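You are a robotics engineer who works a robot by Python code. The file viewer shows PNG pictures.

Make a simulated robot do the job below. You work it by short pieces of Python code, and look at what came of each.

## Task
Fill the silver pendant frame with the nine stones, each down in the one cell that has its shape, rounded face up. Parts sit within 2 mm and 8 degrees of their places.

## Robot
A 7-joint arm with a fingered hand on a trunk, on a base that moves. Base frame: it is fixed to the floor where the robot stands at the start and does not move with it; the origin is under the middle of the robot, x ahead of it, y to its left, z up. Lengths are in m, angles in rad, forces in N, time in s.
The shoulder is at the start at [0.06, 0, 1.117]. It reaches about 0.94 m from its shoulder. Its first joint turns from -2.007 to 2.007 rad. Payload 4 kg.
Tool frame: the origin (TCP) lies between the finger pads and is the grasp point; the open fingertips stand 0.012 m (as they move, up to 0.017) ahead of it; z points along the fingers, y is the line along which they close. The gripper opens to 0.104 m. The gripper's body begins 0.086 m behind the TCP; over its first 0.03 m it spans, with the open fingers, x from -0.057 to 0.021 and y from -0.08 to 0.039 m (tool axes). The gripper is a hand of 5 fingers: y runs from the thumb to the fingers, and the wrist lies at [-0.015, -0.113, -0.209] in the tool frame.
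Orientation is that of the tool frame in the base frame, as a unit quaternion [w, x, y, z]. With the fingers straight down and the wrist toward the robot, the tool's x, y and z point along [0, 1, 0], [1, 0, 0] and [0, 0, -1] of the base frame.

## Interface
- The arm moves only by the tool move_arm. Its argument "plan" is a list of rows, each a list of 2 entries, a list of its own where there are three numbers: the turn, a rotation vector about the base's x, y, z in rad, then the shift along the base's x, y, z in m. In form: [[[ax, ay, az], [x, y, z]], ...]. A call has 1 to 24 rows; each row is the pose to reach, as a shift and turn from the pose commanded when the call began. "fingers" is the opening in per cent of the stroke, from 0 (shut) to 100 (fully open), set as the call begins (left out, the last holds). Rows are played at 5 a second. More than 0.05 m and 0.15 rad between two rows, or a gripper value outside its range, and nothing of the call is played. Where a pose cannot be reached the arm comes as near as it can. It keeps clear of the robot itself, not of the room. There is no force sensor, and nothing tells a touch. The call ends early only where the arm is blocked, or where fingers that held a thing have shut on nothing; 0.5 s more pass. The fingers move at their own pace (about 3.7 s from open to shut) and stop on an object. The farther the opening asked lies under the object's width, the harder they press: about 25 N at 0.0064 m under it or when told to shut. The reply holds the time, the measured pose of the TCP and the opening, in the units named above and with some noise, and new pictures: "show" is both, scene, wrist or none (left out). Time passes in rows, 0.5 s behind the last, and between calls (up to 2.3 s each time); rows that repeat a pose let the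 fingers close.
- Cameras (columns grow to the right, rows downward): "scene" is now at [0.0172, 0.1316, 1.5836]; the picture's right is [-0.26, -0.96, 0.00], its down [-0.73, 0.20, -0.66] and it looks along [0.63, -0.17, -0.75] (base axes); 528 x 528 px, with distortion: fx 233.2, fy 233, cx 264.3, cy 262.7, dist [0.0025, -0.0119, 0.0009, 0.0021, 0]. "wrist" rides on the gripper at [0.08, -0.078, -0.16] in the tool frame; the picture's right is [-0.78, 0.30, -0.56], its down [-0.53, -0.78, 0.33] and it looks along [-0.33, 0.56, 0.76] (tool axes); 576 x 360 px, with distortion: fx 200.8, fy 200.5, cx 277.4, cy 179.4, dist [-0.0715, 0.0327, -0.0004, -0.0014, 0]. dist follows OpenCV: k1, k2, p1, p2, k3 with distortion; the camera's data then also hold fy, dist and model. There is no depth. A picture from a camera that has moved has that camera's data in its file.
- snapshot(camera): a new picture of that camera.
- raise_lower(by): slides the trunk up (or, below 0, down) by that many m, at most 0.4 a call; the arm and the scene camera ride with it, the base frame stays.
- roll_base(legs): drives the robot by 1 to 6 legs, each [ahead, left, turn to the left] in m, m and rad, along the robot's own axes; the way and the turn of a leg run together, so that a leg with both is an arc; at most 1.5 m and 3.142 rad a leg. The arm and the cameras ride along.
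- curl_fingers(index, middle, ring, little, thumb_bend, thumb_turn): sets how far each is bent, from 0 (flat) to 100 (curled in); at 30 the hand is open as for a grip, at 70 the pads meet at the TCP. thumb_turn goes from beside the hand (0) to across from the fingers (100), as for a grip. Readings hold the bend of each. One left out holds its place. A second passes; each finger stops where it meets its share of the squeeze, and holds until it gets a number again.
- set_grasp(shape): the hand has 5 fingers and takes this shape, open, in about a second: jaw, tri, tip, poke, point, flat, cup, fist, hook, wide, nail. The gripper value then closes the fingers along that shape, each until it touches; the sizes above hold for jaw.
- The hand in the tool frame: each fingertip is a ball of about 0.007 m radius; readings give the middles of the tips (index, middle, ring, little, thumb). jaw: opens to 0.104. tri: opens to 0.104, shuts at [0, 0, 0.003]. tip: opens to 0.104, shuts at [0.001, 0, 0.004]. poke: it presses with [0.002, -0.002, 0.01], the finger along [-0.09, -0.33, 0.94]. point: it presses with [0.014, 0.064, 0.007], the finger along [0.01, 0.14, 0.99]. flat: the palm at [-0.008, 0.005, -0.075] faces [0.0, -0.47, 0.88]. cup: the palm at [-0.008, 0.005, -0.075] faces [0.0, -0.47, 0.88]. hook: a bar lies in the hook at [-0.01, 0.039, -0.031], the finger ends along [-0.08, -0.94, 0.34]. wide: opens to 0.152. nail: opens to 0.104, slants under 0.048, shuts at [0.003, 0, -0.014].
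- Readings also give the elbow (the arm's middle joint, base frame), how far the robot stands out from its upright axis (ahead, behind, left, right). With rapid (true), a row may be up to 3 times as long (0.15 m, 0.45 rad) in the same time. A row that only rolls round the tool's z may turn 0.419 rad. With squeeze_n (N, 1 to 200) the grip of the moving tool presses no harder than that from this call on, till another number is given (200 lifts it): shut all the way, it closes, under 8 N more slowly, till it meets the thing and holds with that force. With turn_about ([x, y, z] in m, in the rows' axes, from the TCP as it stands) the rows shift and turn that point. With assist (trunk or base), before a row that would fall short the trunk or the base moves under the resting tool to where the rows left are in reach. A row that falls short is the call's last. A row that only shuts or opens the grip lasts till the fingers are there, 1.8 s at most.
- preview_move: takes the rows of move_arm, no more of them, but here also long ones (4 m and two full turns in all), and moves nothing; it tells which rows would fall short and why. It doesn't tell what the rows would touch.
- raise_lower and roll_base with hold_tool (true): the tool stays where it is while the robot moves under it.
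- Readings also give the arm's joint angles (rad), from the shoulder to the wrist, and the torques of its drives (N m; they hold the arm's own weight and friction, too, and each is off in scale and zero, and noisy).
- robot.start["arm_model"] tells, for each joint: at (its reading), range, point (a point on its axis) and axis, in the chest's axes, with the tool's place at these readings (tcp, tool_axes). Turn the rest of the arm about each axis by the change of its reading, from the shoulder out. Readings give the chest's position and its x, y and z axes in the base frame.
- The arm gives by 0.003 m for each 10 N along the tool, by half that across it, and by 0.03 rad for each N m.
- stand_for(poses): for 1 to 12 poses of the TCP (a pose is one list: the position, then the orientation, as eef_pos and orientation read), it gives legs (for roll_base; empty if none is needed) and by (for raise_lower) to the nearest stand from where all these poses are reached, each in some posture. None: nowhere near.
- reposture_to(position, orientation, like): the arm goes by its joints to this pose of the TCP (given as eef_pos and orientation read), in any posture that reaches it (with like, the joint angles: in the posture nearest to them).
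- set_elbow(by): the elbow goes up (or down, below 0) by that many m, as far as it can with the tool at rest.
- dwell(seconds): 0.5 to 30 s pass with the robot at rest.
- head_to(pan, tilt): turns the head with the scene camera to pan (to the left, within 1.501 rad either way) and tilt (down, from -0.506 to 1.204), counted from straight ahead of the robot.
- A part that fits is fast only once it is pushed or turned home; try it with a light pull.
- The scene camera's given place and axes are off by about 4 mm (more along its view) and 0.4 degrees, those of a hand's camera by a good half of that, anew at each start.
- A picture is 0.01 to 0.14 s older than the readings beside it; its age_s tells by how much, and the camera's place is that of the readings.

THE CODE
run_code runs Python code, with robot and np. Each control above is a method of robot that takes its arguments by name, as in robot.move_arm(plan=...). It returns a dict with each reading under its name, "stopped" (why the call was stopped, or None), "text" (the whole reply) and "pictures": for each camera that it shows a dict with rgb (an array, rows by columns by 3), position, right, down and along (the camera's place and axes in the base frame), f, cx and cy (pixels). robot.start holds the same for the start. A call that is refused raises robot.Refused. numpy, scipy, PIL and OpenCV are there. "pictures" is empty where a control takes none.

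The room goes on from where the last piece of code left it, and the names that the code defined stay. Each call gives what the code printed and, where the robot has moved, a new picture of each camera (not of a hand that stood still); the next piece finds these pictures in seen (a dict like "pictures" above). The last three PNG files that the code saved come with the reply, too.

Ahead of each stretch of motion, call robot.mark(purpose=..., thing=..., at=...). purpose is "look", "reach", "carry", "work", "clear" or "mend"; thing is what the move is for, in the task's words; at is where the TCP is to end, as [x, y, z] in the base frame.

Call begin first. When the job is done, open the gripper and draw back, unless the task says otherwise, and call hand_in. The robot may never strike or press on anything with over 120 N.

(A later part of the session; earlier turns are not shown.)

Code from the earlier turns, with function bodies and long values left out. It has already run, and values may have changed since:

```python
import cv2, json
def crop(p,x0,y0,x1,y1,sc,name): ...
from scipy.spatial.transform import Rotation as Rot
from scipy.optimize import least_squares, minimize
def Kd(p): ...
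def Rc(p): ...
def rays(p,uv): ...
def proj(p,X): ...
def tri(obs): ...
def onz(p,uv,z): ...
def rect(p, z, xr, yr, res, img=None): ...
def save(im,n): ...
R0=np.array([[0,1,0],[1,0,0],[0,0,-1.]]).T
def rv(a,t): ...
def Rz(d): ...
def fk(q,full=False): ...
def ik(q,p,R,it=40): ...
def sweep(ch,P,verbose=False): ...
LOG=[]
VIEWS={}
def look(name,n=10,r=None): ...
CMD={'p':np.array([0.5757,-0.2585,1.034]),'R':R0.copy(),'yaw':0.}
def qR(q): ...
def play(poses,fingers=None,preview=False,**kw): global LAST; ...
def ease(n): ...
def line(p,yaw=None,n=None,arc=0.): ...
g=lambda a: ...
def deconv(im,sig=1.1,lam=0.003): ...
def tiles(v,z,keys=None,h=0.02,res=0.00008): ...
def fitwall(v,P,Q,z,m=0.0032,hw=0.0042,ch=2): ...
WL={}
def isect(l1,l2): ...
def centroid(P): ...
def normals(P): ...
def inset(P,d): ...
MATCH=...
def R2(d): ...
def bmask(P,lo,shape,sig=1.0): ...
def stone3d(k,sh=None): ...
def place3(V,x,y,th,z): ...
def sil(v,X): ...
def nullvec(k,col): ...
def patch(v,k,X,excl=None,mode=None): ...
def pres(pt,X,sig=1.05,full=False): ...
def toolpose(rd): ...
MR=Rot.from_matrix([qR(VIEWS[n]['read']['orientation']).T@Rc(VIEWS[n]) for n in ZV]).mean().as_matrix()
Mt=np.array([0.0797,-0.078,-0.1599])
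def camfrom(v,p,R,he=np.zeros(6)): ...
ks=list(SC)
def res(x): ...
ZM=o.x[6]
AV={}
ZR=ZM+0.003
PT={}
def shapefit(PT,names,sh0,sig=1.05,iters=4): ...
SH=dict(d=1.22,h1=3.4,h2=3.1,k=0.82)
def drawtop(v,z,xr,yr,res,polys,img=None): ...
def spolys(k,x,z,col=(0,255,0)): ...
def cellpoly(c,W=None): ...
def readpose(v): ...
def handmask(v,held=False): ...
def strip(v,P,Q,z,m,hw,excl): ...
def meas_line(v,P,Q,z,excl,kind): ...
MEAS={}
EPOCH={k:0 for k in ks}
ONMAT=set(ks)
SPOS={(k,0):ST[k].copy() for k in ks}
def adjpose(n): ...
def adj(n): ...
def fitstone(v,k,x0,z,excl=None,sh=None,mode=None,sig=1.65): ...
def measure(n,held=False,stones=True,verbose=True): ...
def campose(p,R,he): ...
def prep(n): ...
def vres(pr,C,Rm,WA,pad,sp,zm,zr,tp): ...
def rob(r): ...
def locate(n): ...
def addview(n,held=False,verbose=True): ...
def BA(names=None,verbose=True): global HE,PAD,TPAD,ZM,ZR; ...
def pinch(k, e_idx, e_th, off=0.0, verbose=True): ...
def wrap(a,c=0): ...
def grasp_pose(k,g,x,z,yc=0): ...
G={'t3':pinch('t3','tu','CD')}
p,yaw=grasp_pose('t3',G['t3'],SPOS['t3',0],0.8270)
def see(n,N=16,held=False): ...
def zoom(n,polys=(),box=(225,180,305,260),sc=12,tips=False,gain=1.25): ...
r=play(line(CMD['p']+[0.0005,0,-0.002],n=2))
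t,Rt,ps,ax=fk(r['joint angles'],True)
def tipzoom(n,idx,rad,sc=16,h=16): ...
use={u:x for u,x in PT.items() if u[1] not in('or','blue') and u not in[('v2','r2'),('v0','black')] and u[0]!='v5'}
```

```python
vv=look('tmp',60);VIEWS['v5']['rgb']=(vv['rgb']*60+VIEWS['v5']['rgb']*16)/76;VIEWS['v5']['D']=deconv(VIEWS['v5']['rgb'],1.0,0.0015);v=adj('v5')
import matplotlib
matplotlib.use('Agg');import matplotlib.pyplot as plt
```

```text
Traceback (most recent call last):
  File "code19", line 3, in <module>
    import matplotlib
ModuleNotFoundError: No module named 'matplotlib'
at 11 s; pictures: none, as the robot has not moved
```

```python
def profile(v,a,b,hw=7,st=0.5):
    a=np.array(a,float);b=np.array(b,float);d=b-a;L=np.linalg.norm(d);d/=L;n=np.array([-d[1],d[0]])
    V,U=np.mgrid[:360,:576];s_=(U-a[0])*d[0]+(V-a[1])*d[1];t=(U-a[0])*n[0]+(V-a[1])*n[1]
    for x in np.arange(-hw,hw+.01,st):
        m=(s_>0)&(s_<L)&(abs(t-x)<st/2)
        if m.any():c=v['rgb'][m].mean(0);print('%.1f:%d,%d,%d'%(t[m].mean(),*c),end=' | ')
    print()
profile(v,(75,38.5),(95,43))
profile(v,(46,123),(66,119),8)
profile(v,(43,88.5),(63,104.5))
save(np.hstack([zoom('v5',[],(40,295,125,360),10,gain=1.0),zoom('v5',[],(135,295,195,360),10,gain=1.0)]),'a.png')
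save(np.hstack([zoom('v5',[],(220,195,295,280),12,gain=1.2)]),'b.png')
save(np.hstack([zoom('v5',[],(125,115,245,230),11,gain=0.8)]),'c.png')
```

```text
-7.0:231,206,165 | -6.5:231,207,165 | -6.0:231,207,165 | -5.5:231,207,165 | -5.0:231,207,165 | -4.5:231,208,166 | -4.0:231,207,165 | -3.5:231,207,165 | -3.0:231,207,166 | -2.5:231,207,166 | -2.0:231,207,167 | -1.5:228,206,168 | -1.0:221,199,164 | -0.5:208,188,156 | 0.0:184,167,139 | 0.5:153,138,116 | 1.0:124,112,95 | 1.5:97,88,75 | 2.0:83,76,68 | 2.5:76,71,65 | 3.0:74,70,66 | 3.5:74,71,68 | 4.0:74,71,69 | 4.5:74,71,69 | 5.0:74,71,69 | 5.5:74,71,69 | 6.0:73,70,69 | 6.5:73,70,69 | 7.0:73,70,68 | 
-8.0:253,254,253 | -7.5:253,253,252 | -7.0:253,253,251 | -6.5:253,253,249 | -6.0:252,252,245 | -5.5:249,246,236 | -5.0:243,238,225 | -4.5:231,223,206 | -4.0:219,208,190 | -3.5:209,196,176 | -3.0:200,186,164 | -2.5:193,178,156 | -2.0:185,170,147 | -1.5:179,163,140 | -1.0:172,156,133 | -0.5:166,150,126 | -0.0:159,143,119 | 0.5:154,138,113 | 1.0:150,133,108 | 1.5:148,130,104 | 2.0:149,132,104 | 2.5:153,135,106 | 3.0:160,142,111 | 3.5:167,148,116 | 4.0:175,155,122 | 4.5:180,160,127 | 5.0:185,164,130 | 5.5:189,168,133 | 6.0:193,172,137 | 6.5:197,175,139 | 7.0:200,178,141 | 7.5:203,180,144 | 8.0:206,183,146 | 
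-6.9:230,205,164 | -6.5:229,205,163 | -6.0:228,203,162 | -5.5:224,200,159 | -5.0:223,199,158 | -4.5:222,198,158 | -4.0:218,194,154 | -3.5:216,192,153 | -3.0:215,191,152 | -2.5:212,188,150 | -2.0:207,185,148 | -1.5:209,187,151 | -1.0:208,187,154 | -0.5:208,190,161 | 0.0:218,203,178 | 0.5:231,220,199 | 1.0:242,234,219 | 1.5:249,246,235 | 2.0:252,251,244 | 2.5:253,253,250 | 3.0:253,254,252 | 3.5:253,254,253 | 4.0:253,254,253 | 4.5:253,254,253 | 5.0:253,254,253 | 5.5:253,254,253 | 6.0:253,254,253 | 6.5:253,254,253 | 6.9:253,254,253 |
at 11 s; pictures: a.png, b.png, c.png
```

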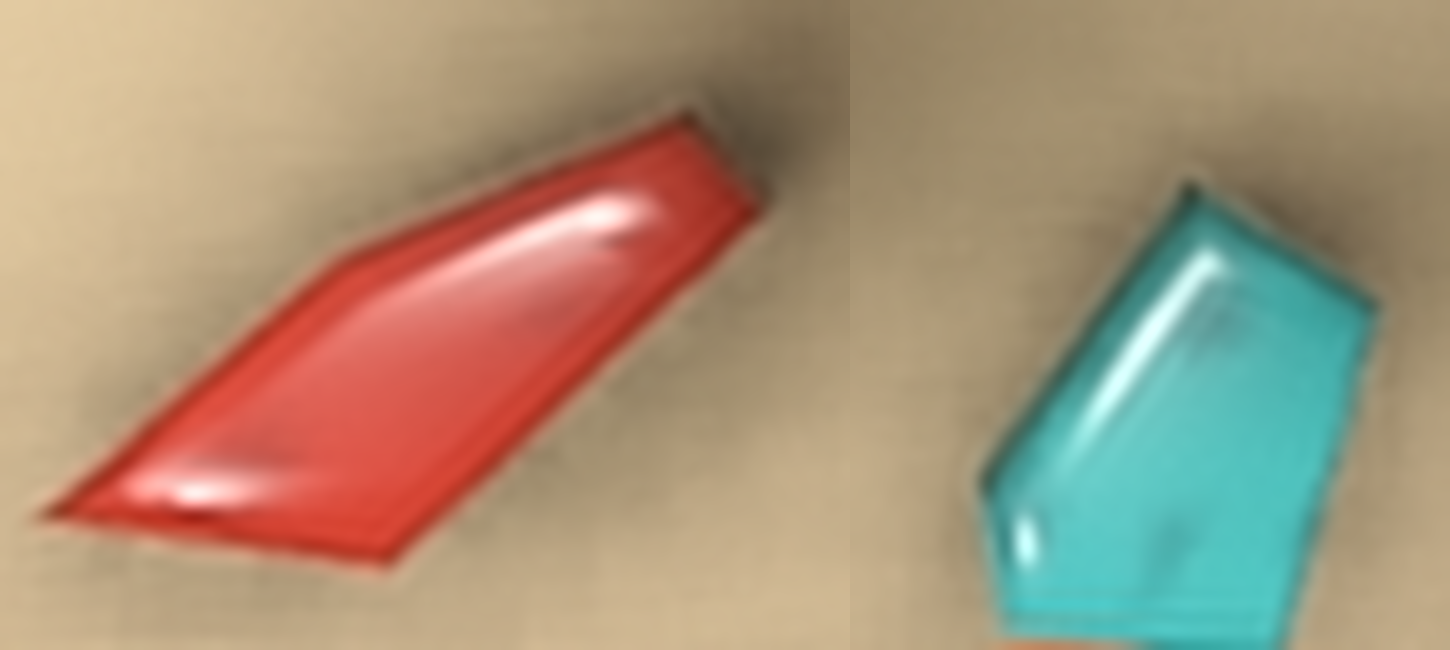

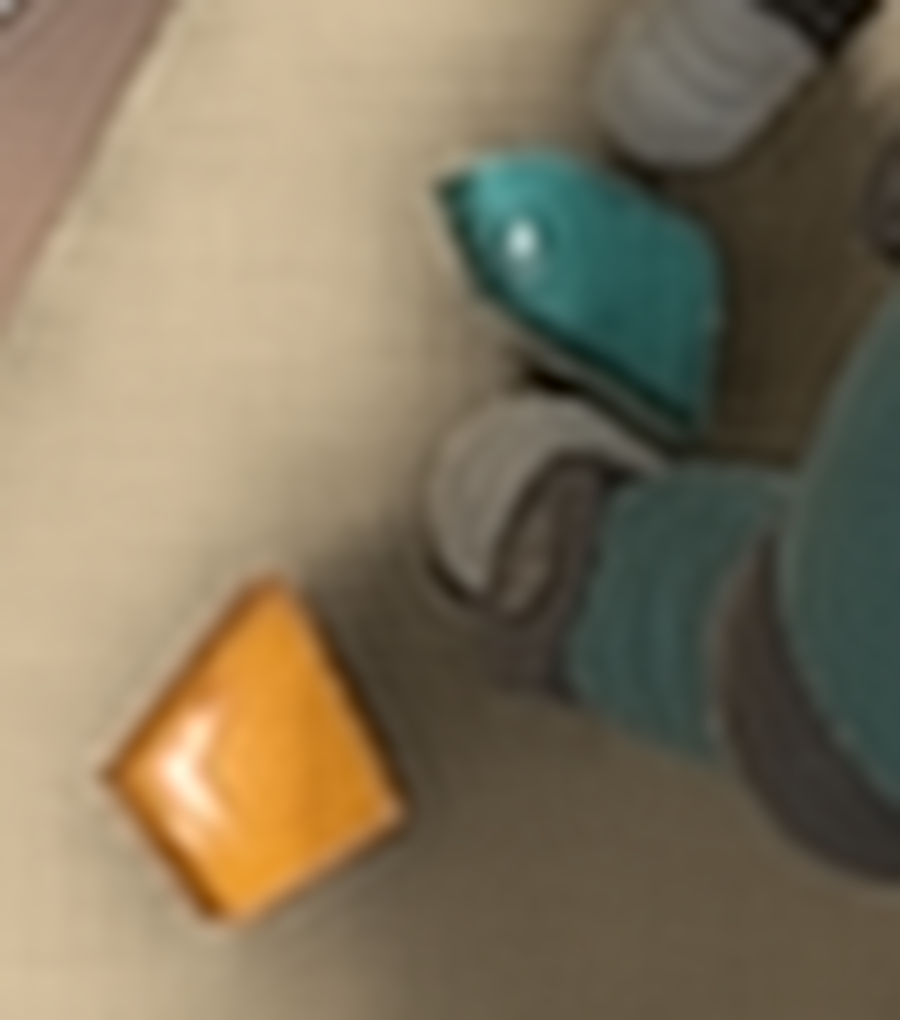

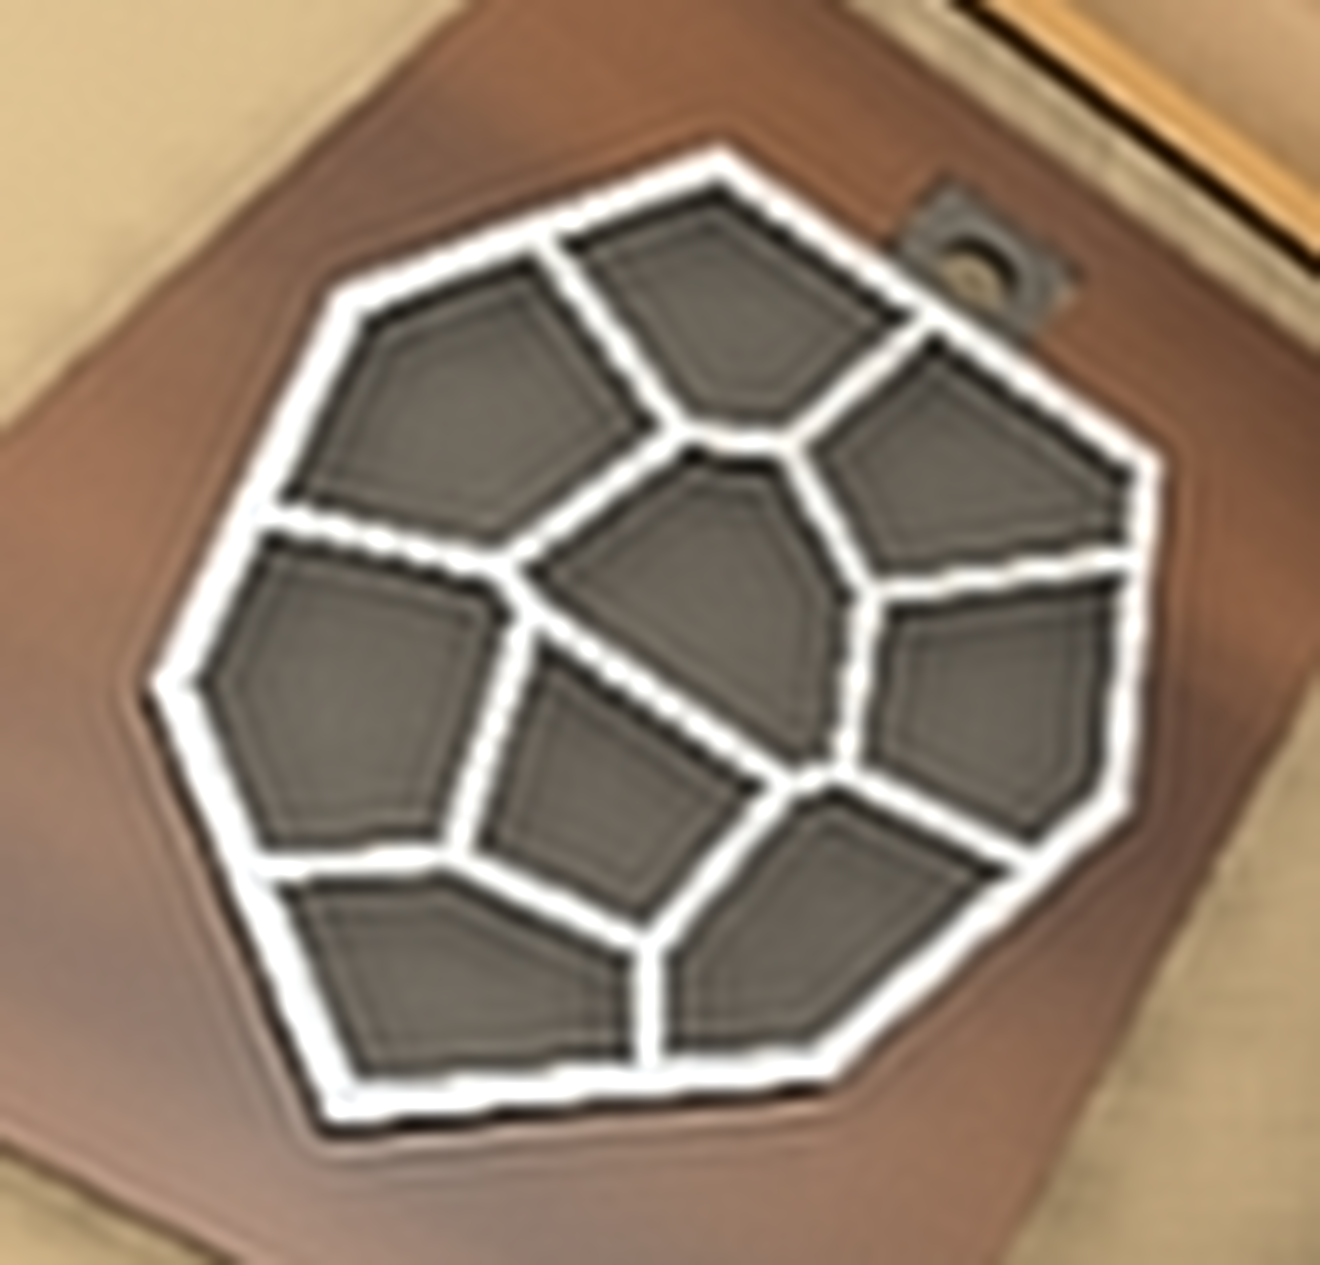

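```python
# heights of single features with cameras held fixed
def feat_z(sel):
    def f(x):
        out=[]
        for n,u in sel:
            X=onz(AV[n],u,x[2])[:,:2];sc=np.linalg.norm(np.r_[X[0],x[2]]-AV[n]['position'])/200
            out+=list(((X-X0)@[np.cos(x[0]),np.sin(x[0])]-x[1])/sc)
        return out
    X=onz(AV[sel[-1][0]],sel[-1][1],ZM)[:,:2];X0=X[0];d=X[1]-X[0]
    o=least_squares(f,[np.arctan2(d[0],-d[1]),0,ZM],x_scale=[1e-2,1e-3,1e-3]);return round((o.x[2]-ZM)*1e3,2),round(np.sqrt(np.linalg.inv(o.jac.T@o.jac)[2,2])*0.2*1e3,2)
for i in range(4):print('pad',i,feat_z([(n,u) for n in MEAS for j,u in MEAS[n]['p'] if j==i]))
for w in('AB','wt','uv','xf','DE','EF','sc'):print(w,feat_z([(n,MEAS[n]['w'][w]) for n in MEAS if w in MEAS[n]['w']]))
for k in ks:
    ob=[(AV[n],MEAS[n]['s'][k,0][0]) for n in MEAS if (k,0) in MEAS[n]['s']];X,e=tri(ob);print(k,round((X[2]-ZM)*1e3,2),len(ob))
v=AV['v5']
for k,uv,nn in(('white',(56,121),(0.196,0.98)),('black',(82,64),(-0.27,0.96))):
    X=onz(v,[uv],ZM)[0];print(k,'px per mm height',(proj(v,[X+[0,0,0.001]])[0]-uv)@nn,'per mm x,y',(proj(v,[X+[0.001,0,0]])[0]-uv)@nn,(proj(v,[X+[0,0.001,0]])[0]-uv)@nn)
profile(v,(73,62),(91,67),13,1.)
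profile(v,(99,67),(111,65),13,1.)
def stone3d(k,sh=None):
    sh=sh or SH;C=cellpoly(MATCH[k][0]);c=centroid(C);P=inset(C,sh['d']*1e-3)-c;c2=centroid(P);n=len(P)
    B=inset(C,(sh['d']+sh.get('b',0))*1e-3)-c
    return np.r_[np.c_[B,np.zeros(n)],np.c_[P,np.full(n,sh['h1']*1e-3)],np.c_[c2+(P-c2)*sh['k'],np.full(n,(sh['h1']+sh['h2'])*1e-3)]]
use={u:x for u,x in PT.items() if u[1] not in('or','blue','white') and u not in[('v2','r2'),('v0','black')] and u[0]!='v4'}
for kk in(0.7,0.85):
    sh,xs=shapefit(use,['d','b','h1','h2','sig'],dict(d=1.1,b=1.,h1=6.,h2=2,k=kk),1.65,6)
```

```text
pad 0 (np.float64(0.3), np.float64(0.5))
pad 1 (np.float64(0.02), np.float64(0.42))
pad 2 (np.float64(0.78), np.float64(0.21))
pad 3 (np.float64(-1.53), np.float64(1.1))
AB (np.float64(3.19), np.float64(1.91))
wt (np.float64(2.01), np.float64(1.28))
uv (np.float64(2.51), np.float64(0.98))
xf (np.float64(3.51), np.float64(1.27))
DE (np.float64(4.19), np.float64(0.5))
EF (np.float64(1.86), np.float64(1.24))
sc (np.float64(2.55), np.float64(1.57))
black 2.46 6
white 3.24 6
t1 2.73 3
r1 2.24 6
t2 2.89 4
r2 2.89 3
or 2.31 5
t3 1.75 6
blue 2.37 2
white px per mm height -0.9313983637928249 per mm x,y -0.7391433194822933 -1.238668681478793
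black px per mm height -0.9114585863017651 per mm x,y -0.898819615484162 -0.43960511878377895
-13.0:74,70,68 | -12.0:73,69,68 | -11.0:72,69,68 | -10.0:73,70,69 | -9.0:86,83,82 | -8.0:109,106,105 | -7.0:109,106,104 | -6.0:82,78,75 | -5.0:56,51,46 | -4.0:48,43,37 | -3.0:47,41,34 | -2.0:46,39,31 | -1.0:49,41,30 | -0.0:75,65,48 | 1.0:122,108,86 | 2.0:160,143,114 | 3.0:178,159,127 | 4.0:187,166,132 | 5.0:194,173,137 | 6.0:202,180,144 | 7.0:209,186,149 | 8.0:216,192,153 | 9.0:220,196,156 | 10.0:223,199,159 | 11.0:226,202,161 | 12.0:228,204,163 | 13.0:230,206,164 | 
-13.1:87,80,74 | -12.0:80,74,69 | -10.9:80,75,70 | -9.9:77,73,69 | -9.0:79,74,71 | -8.0:77,73,70 | -7.0:67,63,59 | -6.0:54,49,44 | -5.0:47,42,36 | -4.0:46,40,32 | -3.0:45,39,30 | -2.1:47,40,30 | -1.1:52,44,32 | 0.0:74,63,47 | 1.1:112,98,76 | 2.1:145,128,102 | 3.0:166,148,117 | 4.0:178,159,126 | 5.0:187,166,132 | 6.0:194,173,138 | 7.0:200,178,142 | 8.0:205,183,146 | 9.0:209,186,148 | 9.9:213,189,151 | 10.9:216,192,153 | 12.0:218,194,155 | 13.1:220,196,156 | 
{'d': 1.31, 'b': 0.36, 'h1': 6.32, 'h2': 1.43, 'k': 0.7, 'sig': 1.71} 0.0357531117273474 [0.0206 0.0356 0.091  3.3918 0.0197]
{'d': 1.24, 'b': 0.37, 'h1': 5.86, 'h2': 1.9, 'k': 0.85, 'sig': 1.73} 0.035033003063707276 [0.0221 0.0353 0.1105 0.0711 0.0196]
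at 11 s; pictures: none, as the robot has not moved
```

```python
SH=dict(d=1.24,b=0.35,h1=5.9,h2=1.9,k=0.85)
def fitstone(v,k,x0,z,excl=None,sh=None,mode=None,sig=1.7):
    V=stone3d(k,sh);x=np.array(x0,float)
    if k=='white':V=V[len(V)//3:]
    for it in range(2):
        pt=patch(v,k,place3(V,*x,z),excl,mode)
        o=least_squares(lambda d:pres(pt,place3(V,*(x+d*[1e-3,1e-3,3]),z),sig),np.zeros(3),loss='soft_l1',f_scale=0.04,xtol=1e-3,ftol=1e-4);x=x+o.x*[1e-3,1e-3,3]
    return x,o.fun.std(),pt
r=play(line(CMD['p']+[0.001,0,-0.003],n=2))
print(r['fingertips'],r['bend'],r['joint torques'],LOG[-2][2]['joint torques'])
ZM-=0.001;TPAD=0.0012
for n in MEAS:measure(n)
BA(verbose=False)
see('v6')
save(np.hstack([zoom('v6',sc=9),zoom('v6',spolys('t3',SPOS['t3',0],ZM),tips=True,sc=9)]),'a.png')
print(adjpose('v6')[0]-adjpose('v5')[0])
```

```text
t 12.0 stopped None cmd [ 0.7138 -0.218   0.822 ] err mm [-1.4 -0.1  1.9] deg [ 0.25  0.07 -0.24] w 0.0239 q [1.1, 1.04, 0.724, 1.798, 1.073, -0.22, -1.845] chest z 1.1158
[[-0.0002, 0.0195, 0.0044], [-0.0082, -0.0045, -0.047], [-0.0252, -0.0067, -0.0559], [-0.0365, -0.0083, -0.0617], [-0.0001, -0.0198, 0.0024]] [61.0, 93.0, 95.0, 96.0, 61.0, 100.0] [0.93, -16.72, 4.53, -3.17, -0.25, 0.09, 0.01] [0.64, -17.36, 5.25, -3.41, -0.27, 0.23, 0.04]
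v0 2 15 {'black': (161.9, 0.057), 'white': (175.0, 0.032), 't1': (-57.4, 0.015), 'r1': (37.6, 0.022), 't2': (-76.7, 0.02), 'r2': (-156.2, 0.016), 'or': (-32.2, 0.054), 't3': (-78.8, 0.017), 'blue': (-148.6, 0.044)}
v1 16 16 {'black': (146.2, 0.029), 'white': (171.5, 0.035), 't1': (-55.7, 0.019), 'r1': (37.7, 0.019), 't2': (-76.1, 0.027), 'r2': (-157.2, 0.015), 'or': (-32.8, 0.108), 't3': (-77.5, 0.015), 'blue': (-162.7, 0.054)}
v2 21 13 {'black': (147.8, 0.03), 'white': (171.2, 0.033), 't1': (-56.1, 0.033), 'r1': (37.3, 0.023), 't2': (-76.0, 0.031), 'r2': (-156.2, 0.059), 'or': (-33.1, 0.093), 't3': (-79.3, 0.028)}
v3 21 15 {'black': (147.1, 0.041), 'white': (171.5, 0.041), 'r1': (36.8, 0.035), 't2': (-75.9, 0.063), 't3': (-77.2, 0.03)}
v4 21 16 {'black': (147.1, 0.043), 'white': (171.3, 0.042), 'r1': (37.0, 0.042), 'or': (-33.6, 0.088), 't3': (-77.3, 0.033)}
v5 21 15 {'black': (146.8, 0.043), 'white': (171.4, 0.047), 'r1': (37.0, 0.043), 'or': (-33.2, 0.084), 't3': (-74.9, 0.029)}
HE [ 0.73  1.07 -0.03] [ 0.13 -0.06  0.16] sd [1.29 1.31 2.  ] ZM 0.8159+-0.0021 ridge +4.73 pad 2.64 rms 0.64
v6 21 15 {'black': (147.2, 0.043), 'or': (-33.7, 0.082), 't3': (-77.6, 0.03)}
v6 dp mm [-0.5   0.32  0.39] deg [ 0.01 -0.01 -0.04] sd 0.46
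  true-cmd mm [-1.39 -0.15  2.11] deg [ 0.27  0.09 -0.22] tcp above mat 8.26
[ 0.0017 -0.0001 -0.0023]
at 12 s; pictures: scene, wrist, a.png
```

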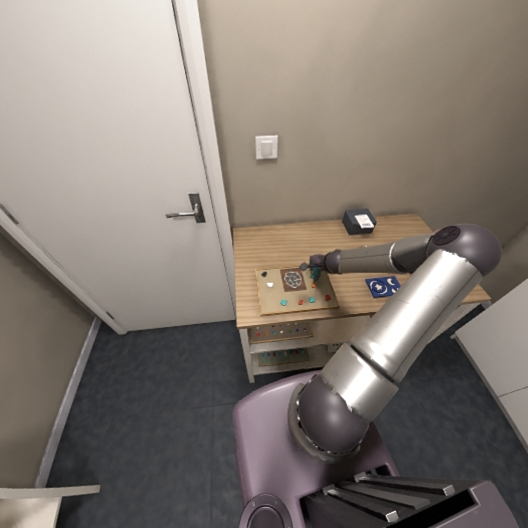

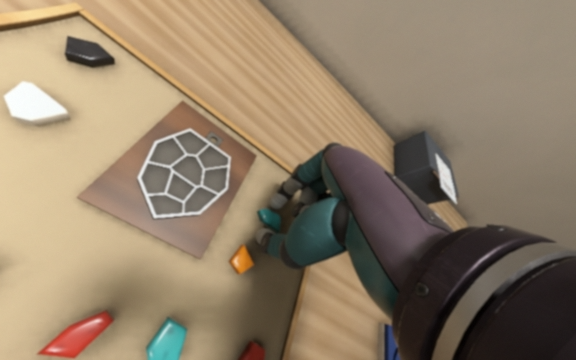

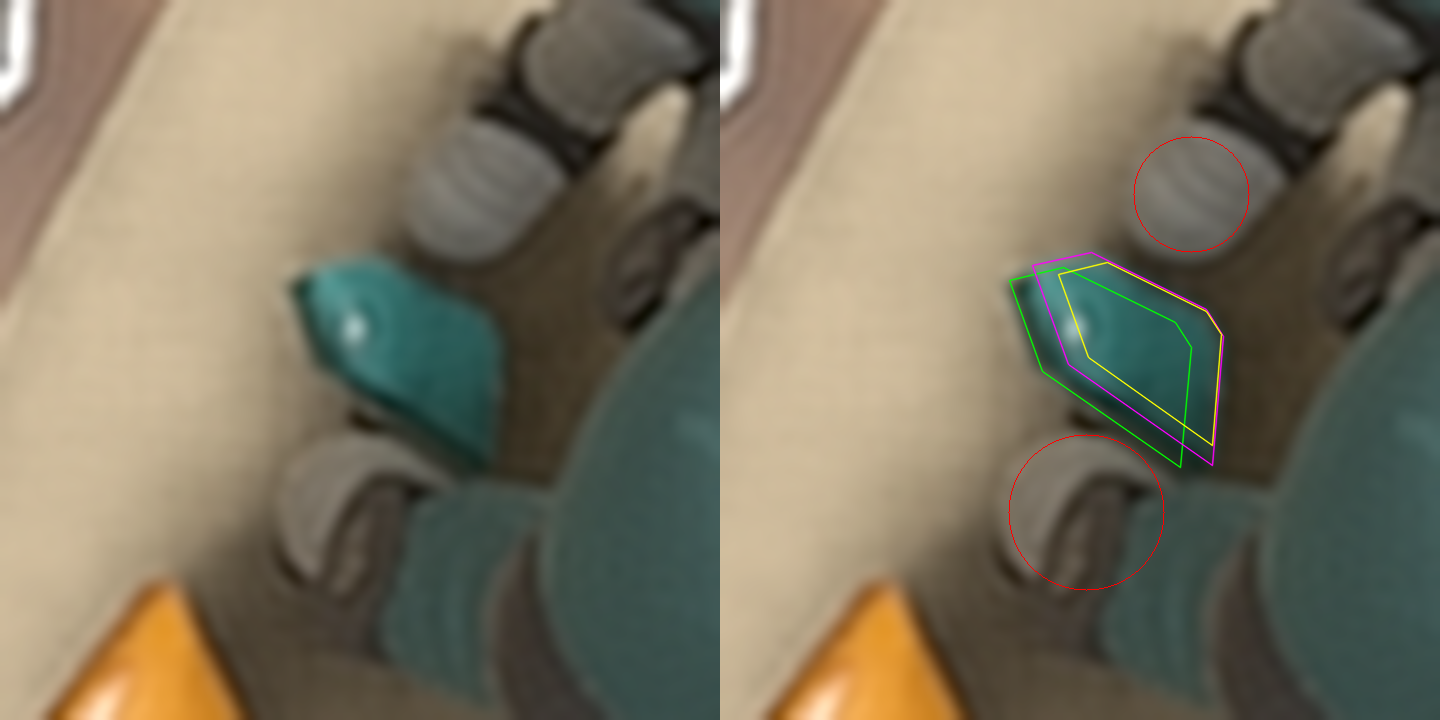

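```python
p=CMD['p']+[-0.0003,0,0.0028]
r=play([(p,CMD['R'])]*4,fingers=0,squeeze_n=6)
print(r['fingertips'],r['bend'],r['joint torques'])
Mt_given=Mt.copy()
def readpose(v):
    rd=v['read'];R=Rot.from_matrix([qR(rd['orientation']),Rc(v)@MR.T]).mean().as_matrix()
    return (np.array(rd['eef_pos'])*2+v['position']-R@Mt_given)/3,R
Mt=Mt_given+[0,0,0.002];ZM-=0.002;ZR-=0.002
BA(verbose=False)
see('v7',held=True)
save(np.hstack([zoom('v7',sc=9),zoom('v7',spolys('t3',SPOS['t3',0],ZM),tips=True,sc=9)]),'a.png')
```

```text
t 13.4 stopped None cmd [ 0.7135 -0.218   0.8248] err mm [ 0.4 -0.3  1.5] deg [ 0.25  0.07 -0.24] w 0.0107 q [1.094, 1.03, 0.717, 1.799, 1.086, -0.213, -1.847] chest z 1.1158
[[0.0005, 0.0097, 0.0026], [-0.008, -0.0034, -0.0524], [-0.0257, -0.0072, -0.0609], [-0.0357, -0.0078, -0.0659], [-0.0003, -0.0104, 0.0019]] [68.0, 96.0, 98.0, 99.0, 66.0, 100.0] [-0.29, -17.31, 3.91, -2.88, -0.04, 0.22, -0.07]
HE [ 0.81  0.94 -0.04] [ 0.12 -0.08  0.17] sd [1.28 1.3  2.  ] ZM 0.8137+-0.0021 ridge +4.74 pad 2.64 rms 0.62
v7 21 16 {'black': (147.3, 0.044), 'white': (171.3, 0.05), 'r1': (36.8, 0.046), 'or': (-32.3, 0.085)}
v7 dp mm [-0.94 -0.27 -0.07] deg [0.   0.04 0.02] sd 0.40
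  true-cmd mm [-0.8  -0.57  1.26] deg [ 0.28  0.12 -0.21] tcp above mat 12.35
at 13 s; pictures: scene, wrist, a.png
```

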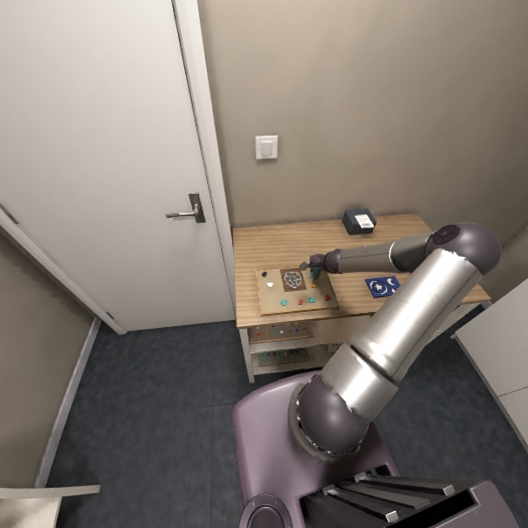

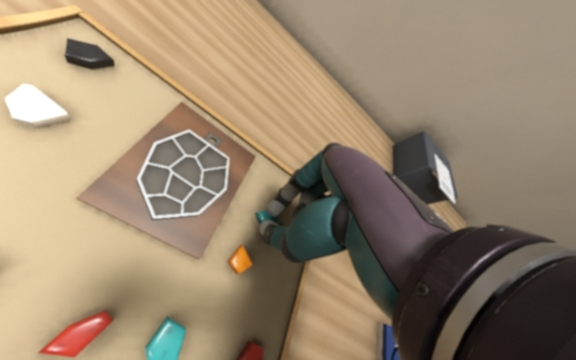

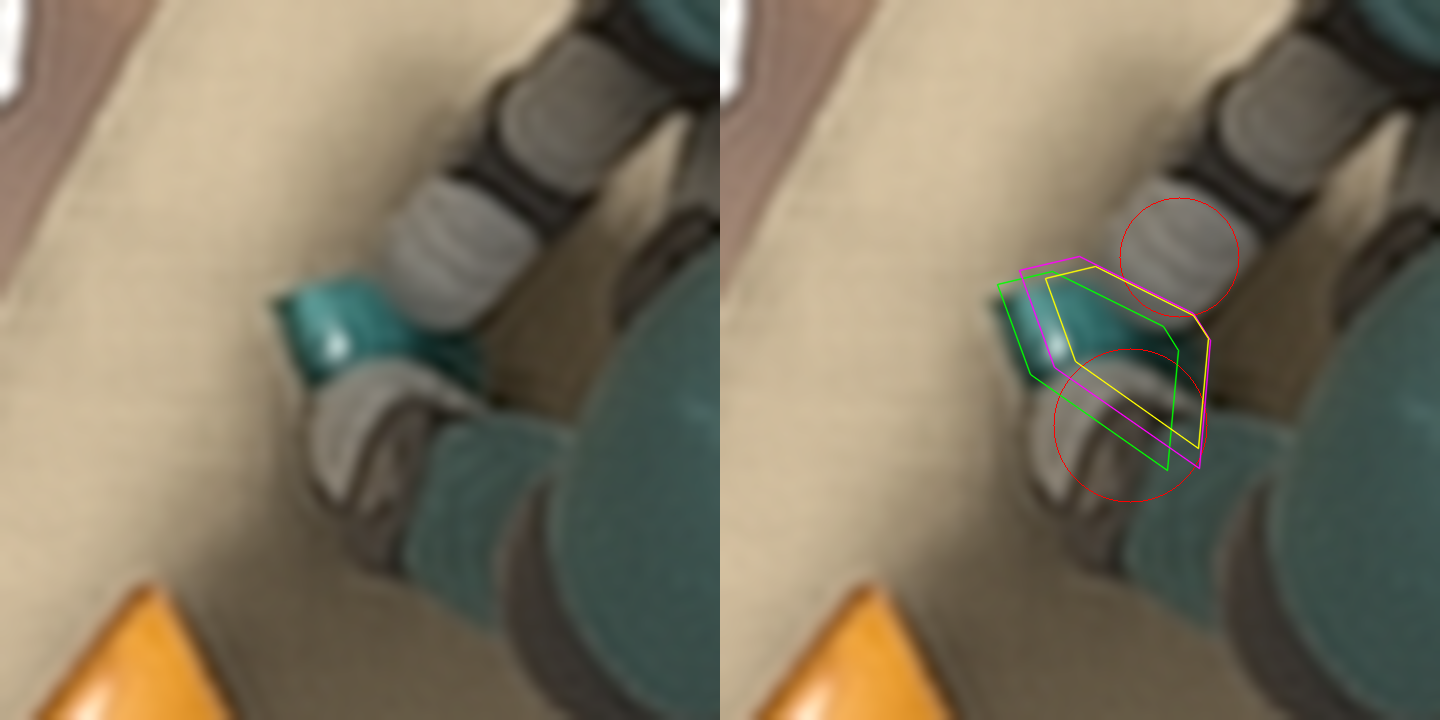

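```python
def cellc(k): return centroid(cellpoly(MATCH[k][0]))
robot.mark(purpose='carry',thing='long turquoise stone',at=[*cellc('t3').round(4).tolist(),0.828])
p=CMD['p']
r=play([(p+[0,0,z],CMD['R']) for z in(0.002,0.007,0.014,0.018)])
print(r['fingertips'],r['bend'],r['joint torques'])
ONMAT.discard('t3')
see('v8',30,held=True)
save(np.hstack([zoom('v7',box=(245,195,295,245),sc=14),zoom('v8',box=(245,195,295,245),sc=14)]),'a.png')
```

```text
t 14.8 stopped stopped in row 4: the held thing left the tool; the commanded pose is now the measured one cmd [ 0.7135 -0.218   0.8428] err mm [-1.1  0.9  1.5] deg [ 0.33  0.14 -0.24] w 0.0 q [1.051, 0.949, 0.661, 1.812, 1.173, -0.157, -1.864] chest z 1.1158
time: 14.8
eef_pos: [0.7124, -0.2171, 0.8443]
orientation: [-0.003, 0.748, 0.664, 0.001]
width: 0.0
shape: tip
bend: [68.0, 93.0, 95.0, 96.0, 70.0, 100.0]
fingertips: [[0.0025, 0.0046, 0.0046], [-0.0094, -0.004, -0.0476], [-0.0247, -0.0066, -0.055], [-0.0362, -0.0074, -0.0618], [-0.0004, -0.0087, 0.0038]]
joint angles: [1.051, 0.949, 0.661, 1.812, 1.173, -0.157, -1.864]
joint torques: [-0.25, -18.19, 4.12, -3.45, -0.03, 0.33, -0.03]
elbow: [0.3731, -0.2454, 1.3237]
joints allow a turn about the tool's z of: [6.283, -2.967]
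trunk travel left (down, up): [-0.697, 0.293]
robot x, y, heading: [0.1697, -0.0017, 0.003]
stands out: [0.584, 0.276, 0.276, 0.32]
chest position: [0.1717, -0.0015, 1.1158]
chest axes: [[1.0, 0.0011, -0.0013], [-0.0011, 1.0, 0.0006], [0.0013, -0.0006, 1.0]]
head pan, tilt: [-0.269, 0.852]
stopped in row 4: the held thing left the tool; the commanded pose is now the measured one
[[0.0025, 0.0046, 0.0046], [-0.0094, -0.004, -0.0476], [-0.0247, -0.0066, -0.055], [-0.0362, -0.0074, -0.0618], [-0.0004, -0.0087, 0.0038]] [68.0, 93.0, 95.0, 96.0, 70.0, 100.0] [-0.25, -18.19, 4.12, -3.45, -0.03, 0.33, -0.03]
v8 21 15 {'black': (147.2, 0.041), 'white': (171.4, 0.043), 'r1': (37.1, 0.039), 't2': (-75.7, 0.063), 'or': (-32.4, 0.117)}
v8 dp mm [ 0.45 -0.39 -0.36] deg [-0.06  0.1   0.02] sd 0.37
  true-cmd mm [-0.57  0.64  0.81] deg [ 0.29  0.23 -0.21] tcp above mat 29.90
at 15 s; pictures: scene, wrist, a.png
```

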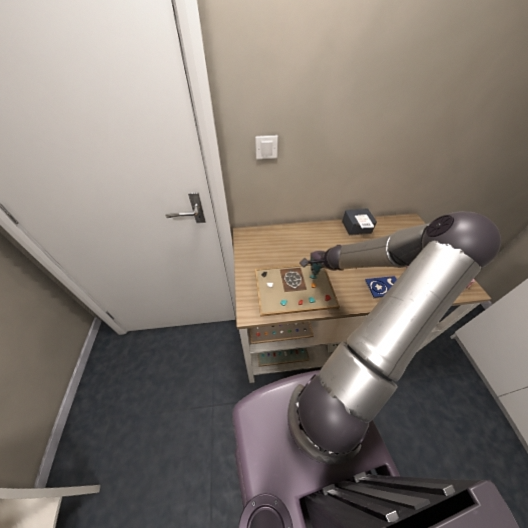

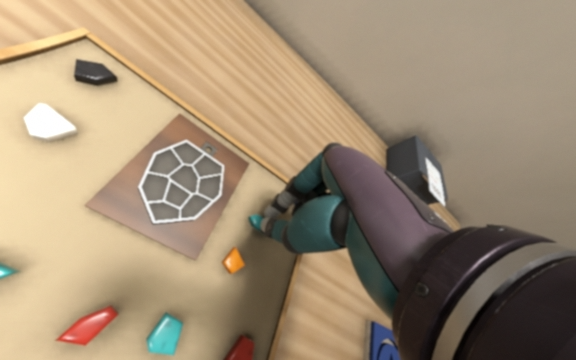

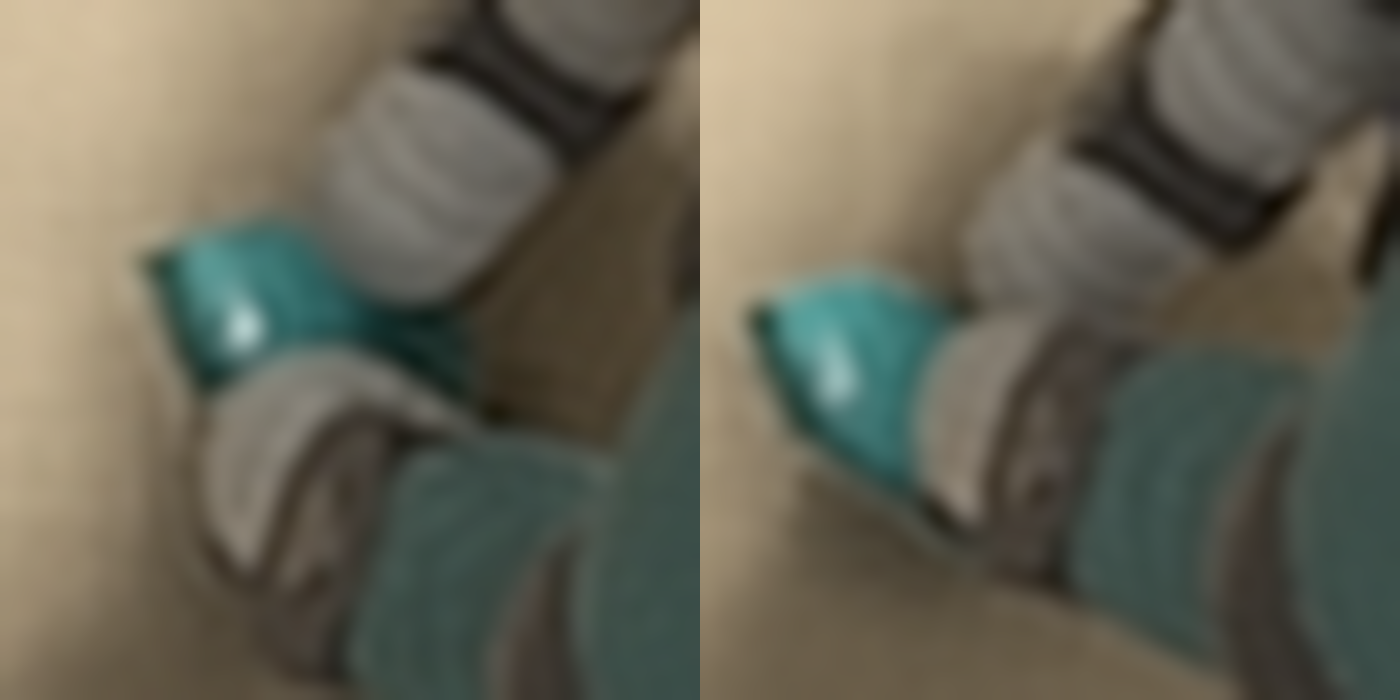

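```python
CMD['p']=np.array(r['eef_pos']);CMD['R']=qR(r['orientation'])
def fmask(ci,ct,ri=7.8,rt=9.8):
    m=np.zeros((360*4,576*4),np.uint8);q=lambda a:tuple(int(round((t+.5)*4-.5)) for t in a)
    cv2.fillPoly(m,[np.array([(330,140),(576,140),(576,360),(350,360),(345,258),(298,276),(280,262),(282,235),(296,210),(290,172)])*4],1)
    cv2.line(m,q(ci),q((310,168)),1,int(ri*8));cv2.line(m,q(ct),q((ct[0]+25,ct[1]+12)),1,int(rt*8))
    return m[2::4,2::4]>0
x,sd,pt=fitstone(AV['v8'],'t3',SPOS['t3',0]+[-0.001,0,0],ZM,fmask((271,212),(269,225.3)));print(x,sd,SPOS['t3',0])
x7,sd,pt=fitstone(AV['v7'],'t3',SPOS['t3',0]+[-0.001,0,0],ZM,fmask((276,208),(267.7,227.7)));print(x7,sd)
EPOCH['t3']=1;SPOS['t3',1]=np.r_[x[:2],-78.];ONMAT.add('t3')
p,yaw=grasp_pose('t3',G['t3'],SPOS['t3',1],0.8205);print(p,yaw)
robot.mark(purpose='mend',thing='long turquoise stone',at=p.round(4).tolist())
L=line(p+[0.001,-0.001,0],yaw,n=6)
r=play([(CMD['p'],CMD['R'])]+L,fingers=22);CMD['yaw']=yaw
print(r['fingertips'],r['bend'],r['joint torques'])
see('v9')
save(np.hstack([zoom('v9',sc=9),zoom('v9',spolys('t3',SPOS['t3',1],ZM),tips=True,sc=9)]),'a.png')
```

```text
[  0.711   -0.2173 -72.2149] 0.04466942242812416 [  0.7116  -0.2176 -78.5   ]
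[  0.7099  -0.2175 -77.5488] 0.0383615673327737
[ 0.7112 -0.2175  0.8205] -6.06983192228148
t 17.5 stopped None cmd [ 0.7122 -0.2185  0.8205] err mm [0.9 0.6 2.2] deg [0.   0.   0.32] w 0.0239 q [1.086, 1.033, 0.705, 1.792, 1.061, -0.201, -1.834] chest z 1.1178
[[0.0, 0.018, 0.0041], [-0.0094, -0.004, -0.0476], [-0.0247, -0.0066, -0.055], [-0.0362, -0.0074, -0.0618], [-0.0003, -0.0196, 0.0031]] [62.0, 93.0, 95.0, 96.0, 61.0, 100.0] [-0.43, -14.73, 2.02, -1.82, -0.04, -0.12, -0.11]
v9 21 16 {'black': (147.2, 0.039), 'white': (171.4, 0.046), 'or': (-32.8, 0.072), 't3': (-73.6, 0.025)}
v9 dp mm [-0.22 -0.68  0.86] deg [ 0.05 -0.   -0.04] sd 0.47
  true-cmd mm [1.07 0.11 3.12] deg [ 0.05 -0.01  0.22] tcp above mat 9.92
at 17 s; pictures: scene, wrist, a.png
```

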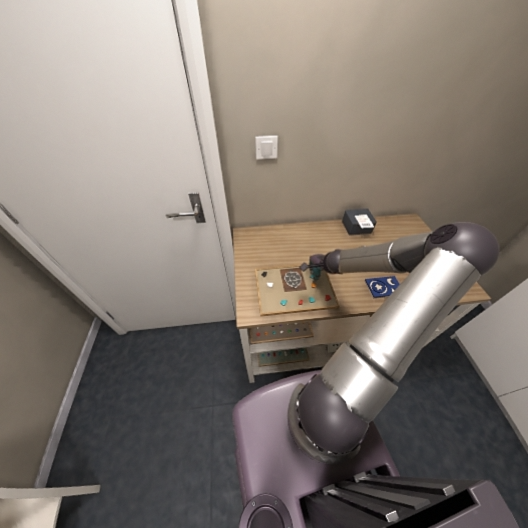

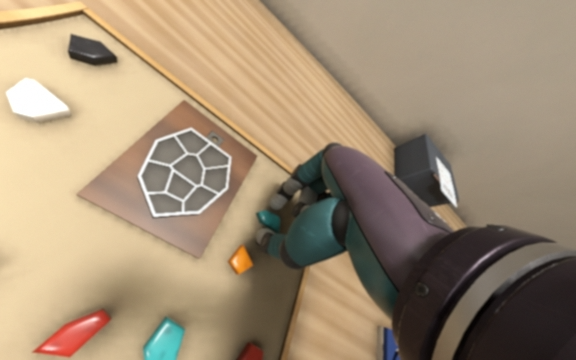

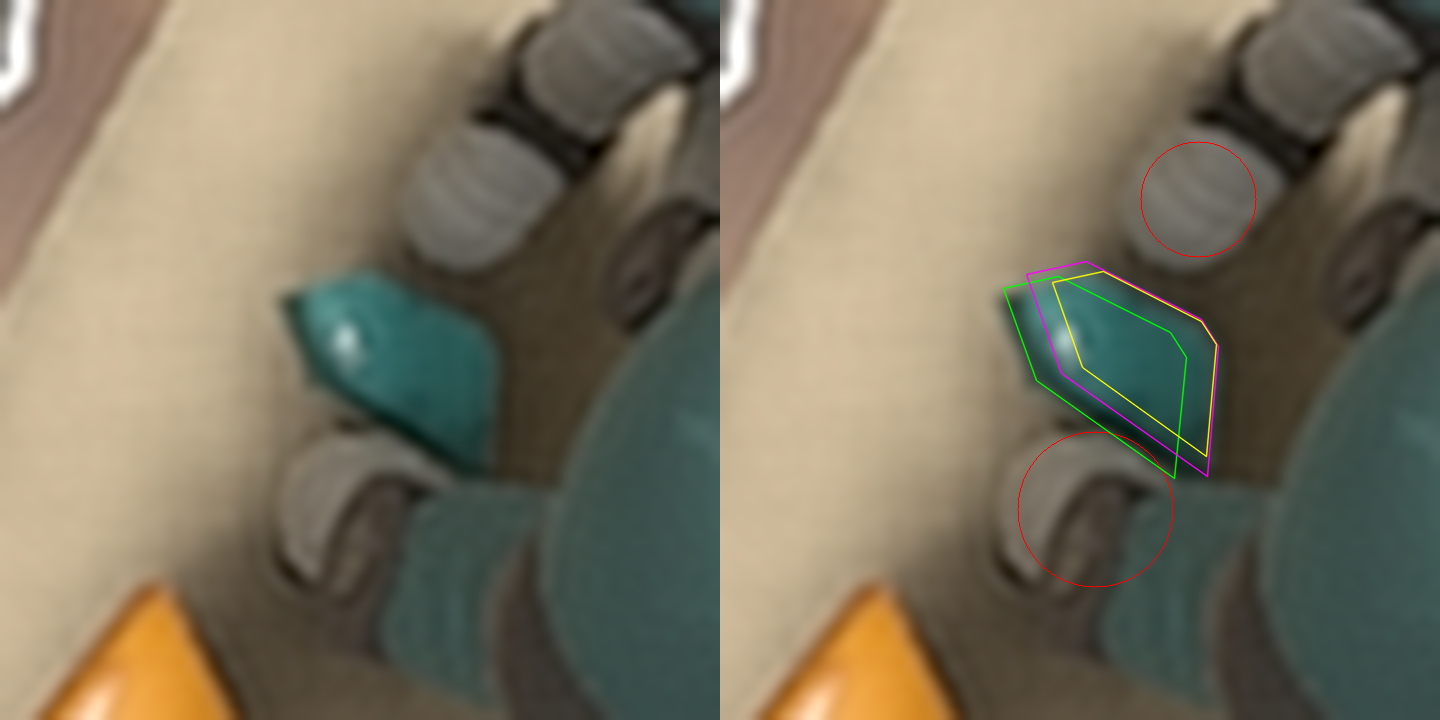

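```python
p=CMD['p']+[-0.0015,0,0.0012]
r=play([(p,CMD['R'])]*4,fingers=0,squeeze_n=4)
print(r['fingertips'],r['bend'],r['joint torques'])
see('v10',30,held=True)
save(np.hstack([zoom('v7',box=(245,195,295,245),sc=14),zoom('v10',box=(245,195,295,245),sc=14)]),'a.png')
```

```text
t 19.0 stopped None cmd [ 0.7107 -0.2185  0.8217] err mm [ 1.6 -0.3  4.6] deg [-0.03 -0.49  0.39] w 0.0044 q [1.1, 1.038, 0.719, 1.798, 1.044, -0.206, -1.829] chest z 1.1177
[[-0.0009, 0.012, 0.0051], [-0.0088, -0.003, -0.0513], [-0.0249, -0.0073, -0.0601], [-0.0359, -0.0084, -0.0652], [-0.0007, -0.0112, 0.0024]] [64.0, 96.0, 98.0, 99.0, 68.0, 100.0] [0.83, -14.84, 1.75, -0.64, 0.04, -0.27, -0.12]
v10 21 16 {'black': (147.1, 0.042), 'white': (171.2, 0.047), 'r1': (36.8, 0.042), 'or': (-33.1, 0.079)}
v10 dp mm [ 0.5  -0.32 -1.19] deg [-0.08  0.1  -0.05] sd 0.45
  true-cmd mm [ 2.37 -0.43  3.29] deg [-0.08 -0.35  0.21] tcp above mat 11.29
at 19 s; pictures: scene, wrist, a.png
```

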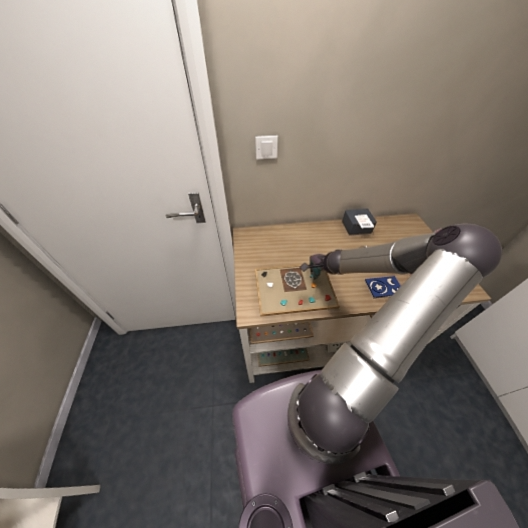

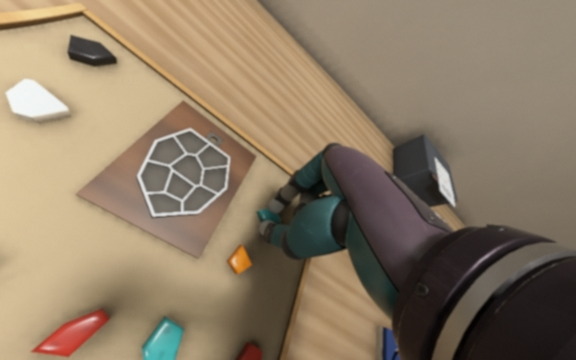

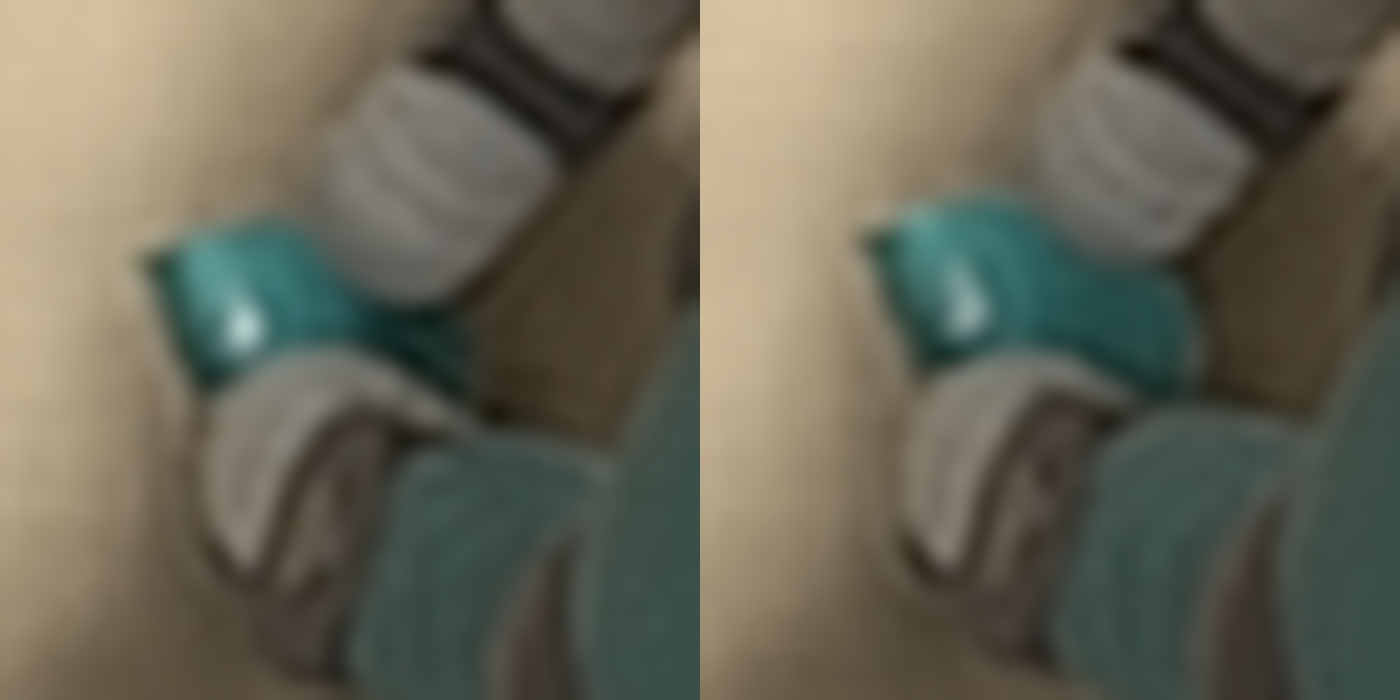

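```python
robot.mark(purpose='carry',thing='long turquoise stone',at=[*cellc('t3').round(4).tolist(),0.828])
p=CMD['p']
r=play([(p+[0,0,z],CMD['R']) for z in(0.002,0.005,0.010,0.016,0.019)])
if r['stopped']:CMD['p']=np.array(r['eef_pos']);CMD['R']=qR(r['orientation'])
print(r['fingertips'],r['bend'],r['joint torques'])
ONMAT.discard('t3')
see('v11',30,held=True)
save(np.hstack([zoom('v10',box=(245,195,295,245),sc=14),zoom('v11',box=(245,195,295,245),sc=14)]),'a.png')
```

```text
t 20.9 stopped stopped in row 5: the held thing left the tool; the commanded pose is now the measured one cmd [ 0.7107 -0.2185  0.8407] err mm [-1.1 -0.7 -0.6] deg [-0.09 -0.08  0.32] w 0.0 q [1.058, 0.958, 0.658, 1.813, 1.122, -0.148, -1.84] chest z 1.1172
time: 20.9
eef_pos: [0.7096, -0.2192, 0.8401]
orientation: [0.001, 0.742, 0.671, 0.0]
width: 0.0
shape: tip
bend: [70.0, 93.0, 95.0, 96.0, 70.0, 100.0]
fingertips: [[0.0006, 0.005, 0.0044], [-0.0081, -0.0038, -0.0479], [-0.0241, -0.007, -0.0563], [-0.0361, -0.0082, -0.0622], [0.0006, -0.0062, 0.003]]
joint angles: [1.058, 0.958, 0.658, 1.813, 1.122, -0.148, -1.84]
joint torques: [-0.04, -18.07, 4.31, -3.68, -0.07, 0.23, -0.02]
elbow: [0.3688, -0.2515, 1.3171]
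joints allow a turn about the tool's z of: [6.283, -2.967]
trunk travel left (down, up): [-0.697, 0.293]
robot x, y, heading: [0.1697, -0.0017, 0.003]
stands out: [0.581, 0.276, 0.276, 0.322]
chest position: [0.1725, 0.0, 1.1172]
chest axes: [[1.0, 0.0011, -0.0013], [-0.0011, 1.0, 0.0006], [0.0013, -0.0006, 1.0]]
head pan, tilt: [-0.269, 0.852]
stopped in row 5: the held thing left the tool; the commanded pose is now the measured one
[[0.0006, 0.005, 0.0044], [-0.0081, -0.0038, -0.0479], [-0.0241, -0.007, -0.0563], [-0.0361, -0.0082, -0.0622], [0.0006, -0.0062, 0.003]] [70.0, 93.0, 95.0, 96.0, 70.0, 100.0] [-0.04, -18.07, 4.31, -3.68, -0.07, 0.23, -0.02]
v11 21 16 {'black': (147.2, 0.04), 'white': (171.1, 0.045), 'r1': (36.8, 0.037), 't2': (-75.9, 0.065), 'or': (-32.6, 0.106)}
v11 dp mm [ 0.66 -0.19 -0.02] deg [ 0.01  0.08 -0.04] sd 0.35
  true-cmd mm [ 0.87  0.16 -0.2 ] deg [ 0.06  0.16 -0.1 ] tcp above mat 26.19
at 21 s; pictures: scene, wrist, a.png
```

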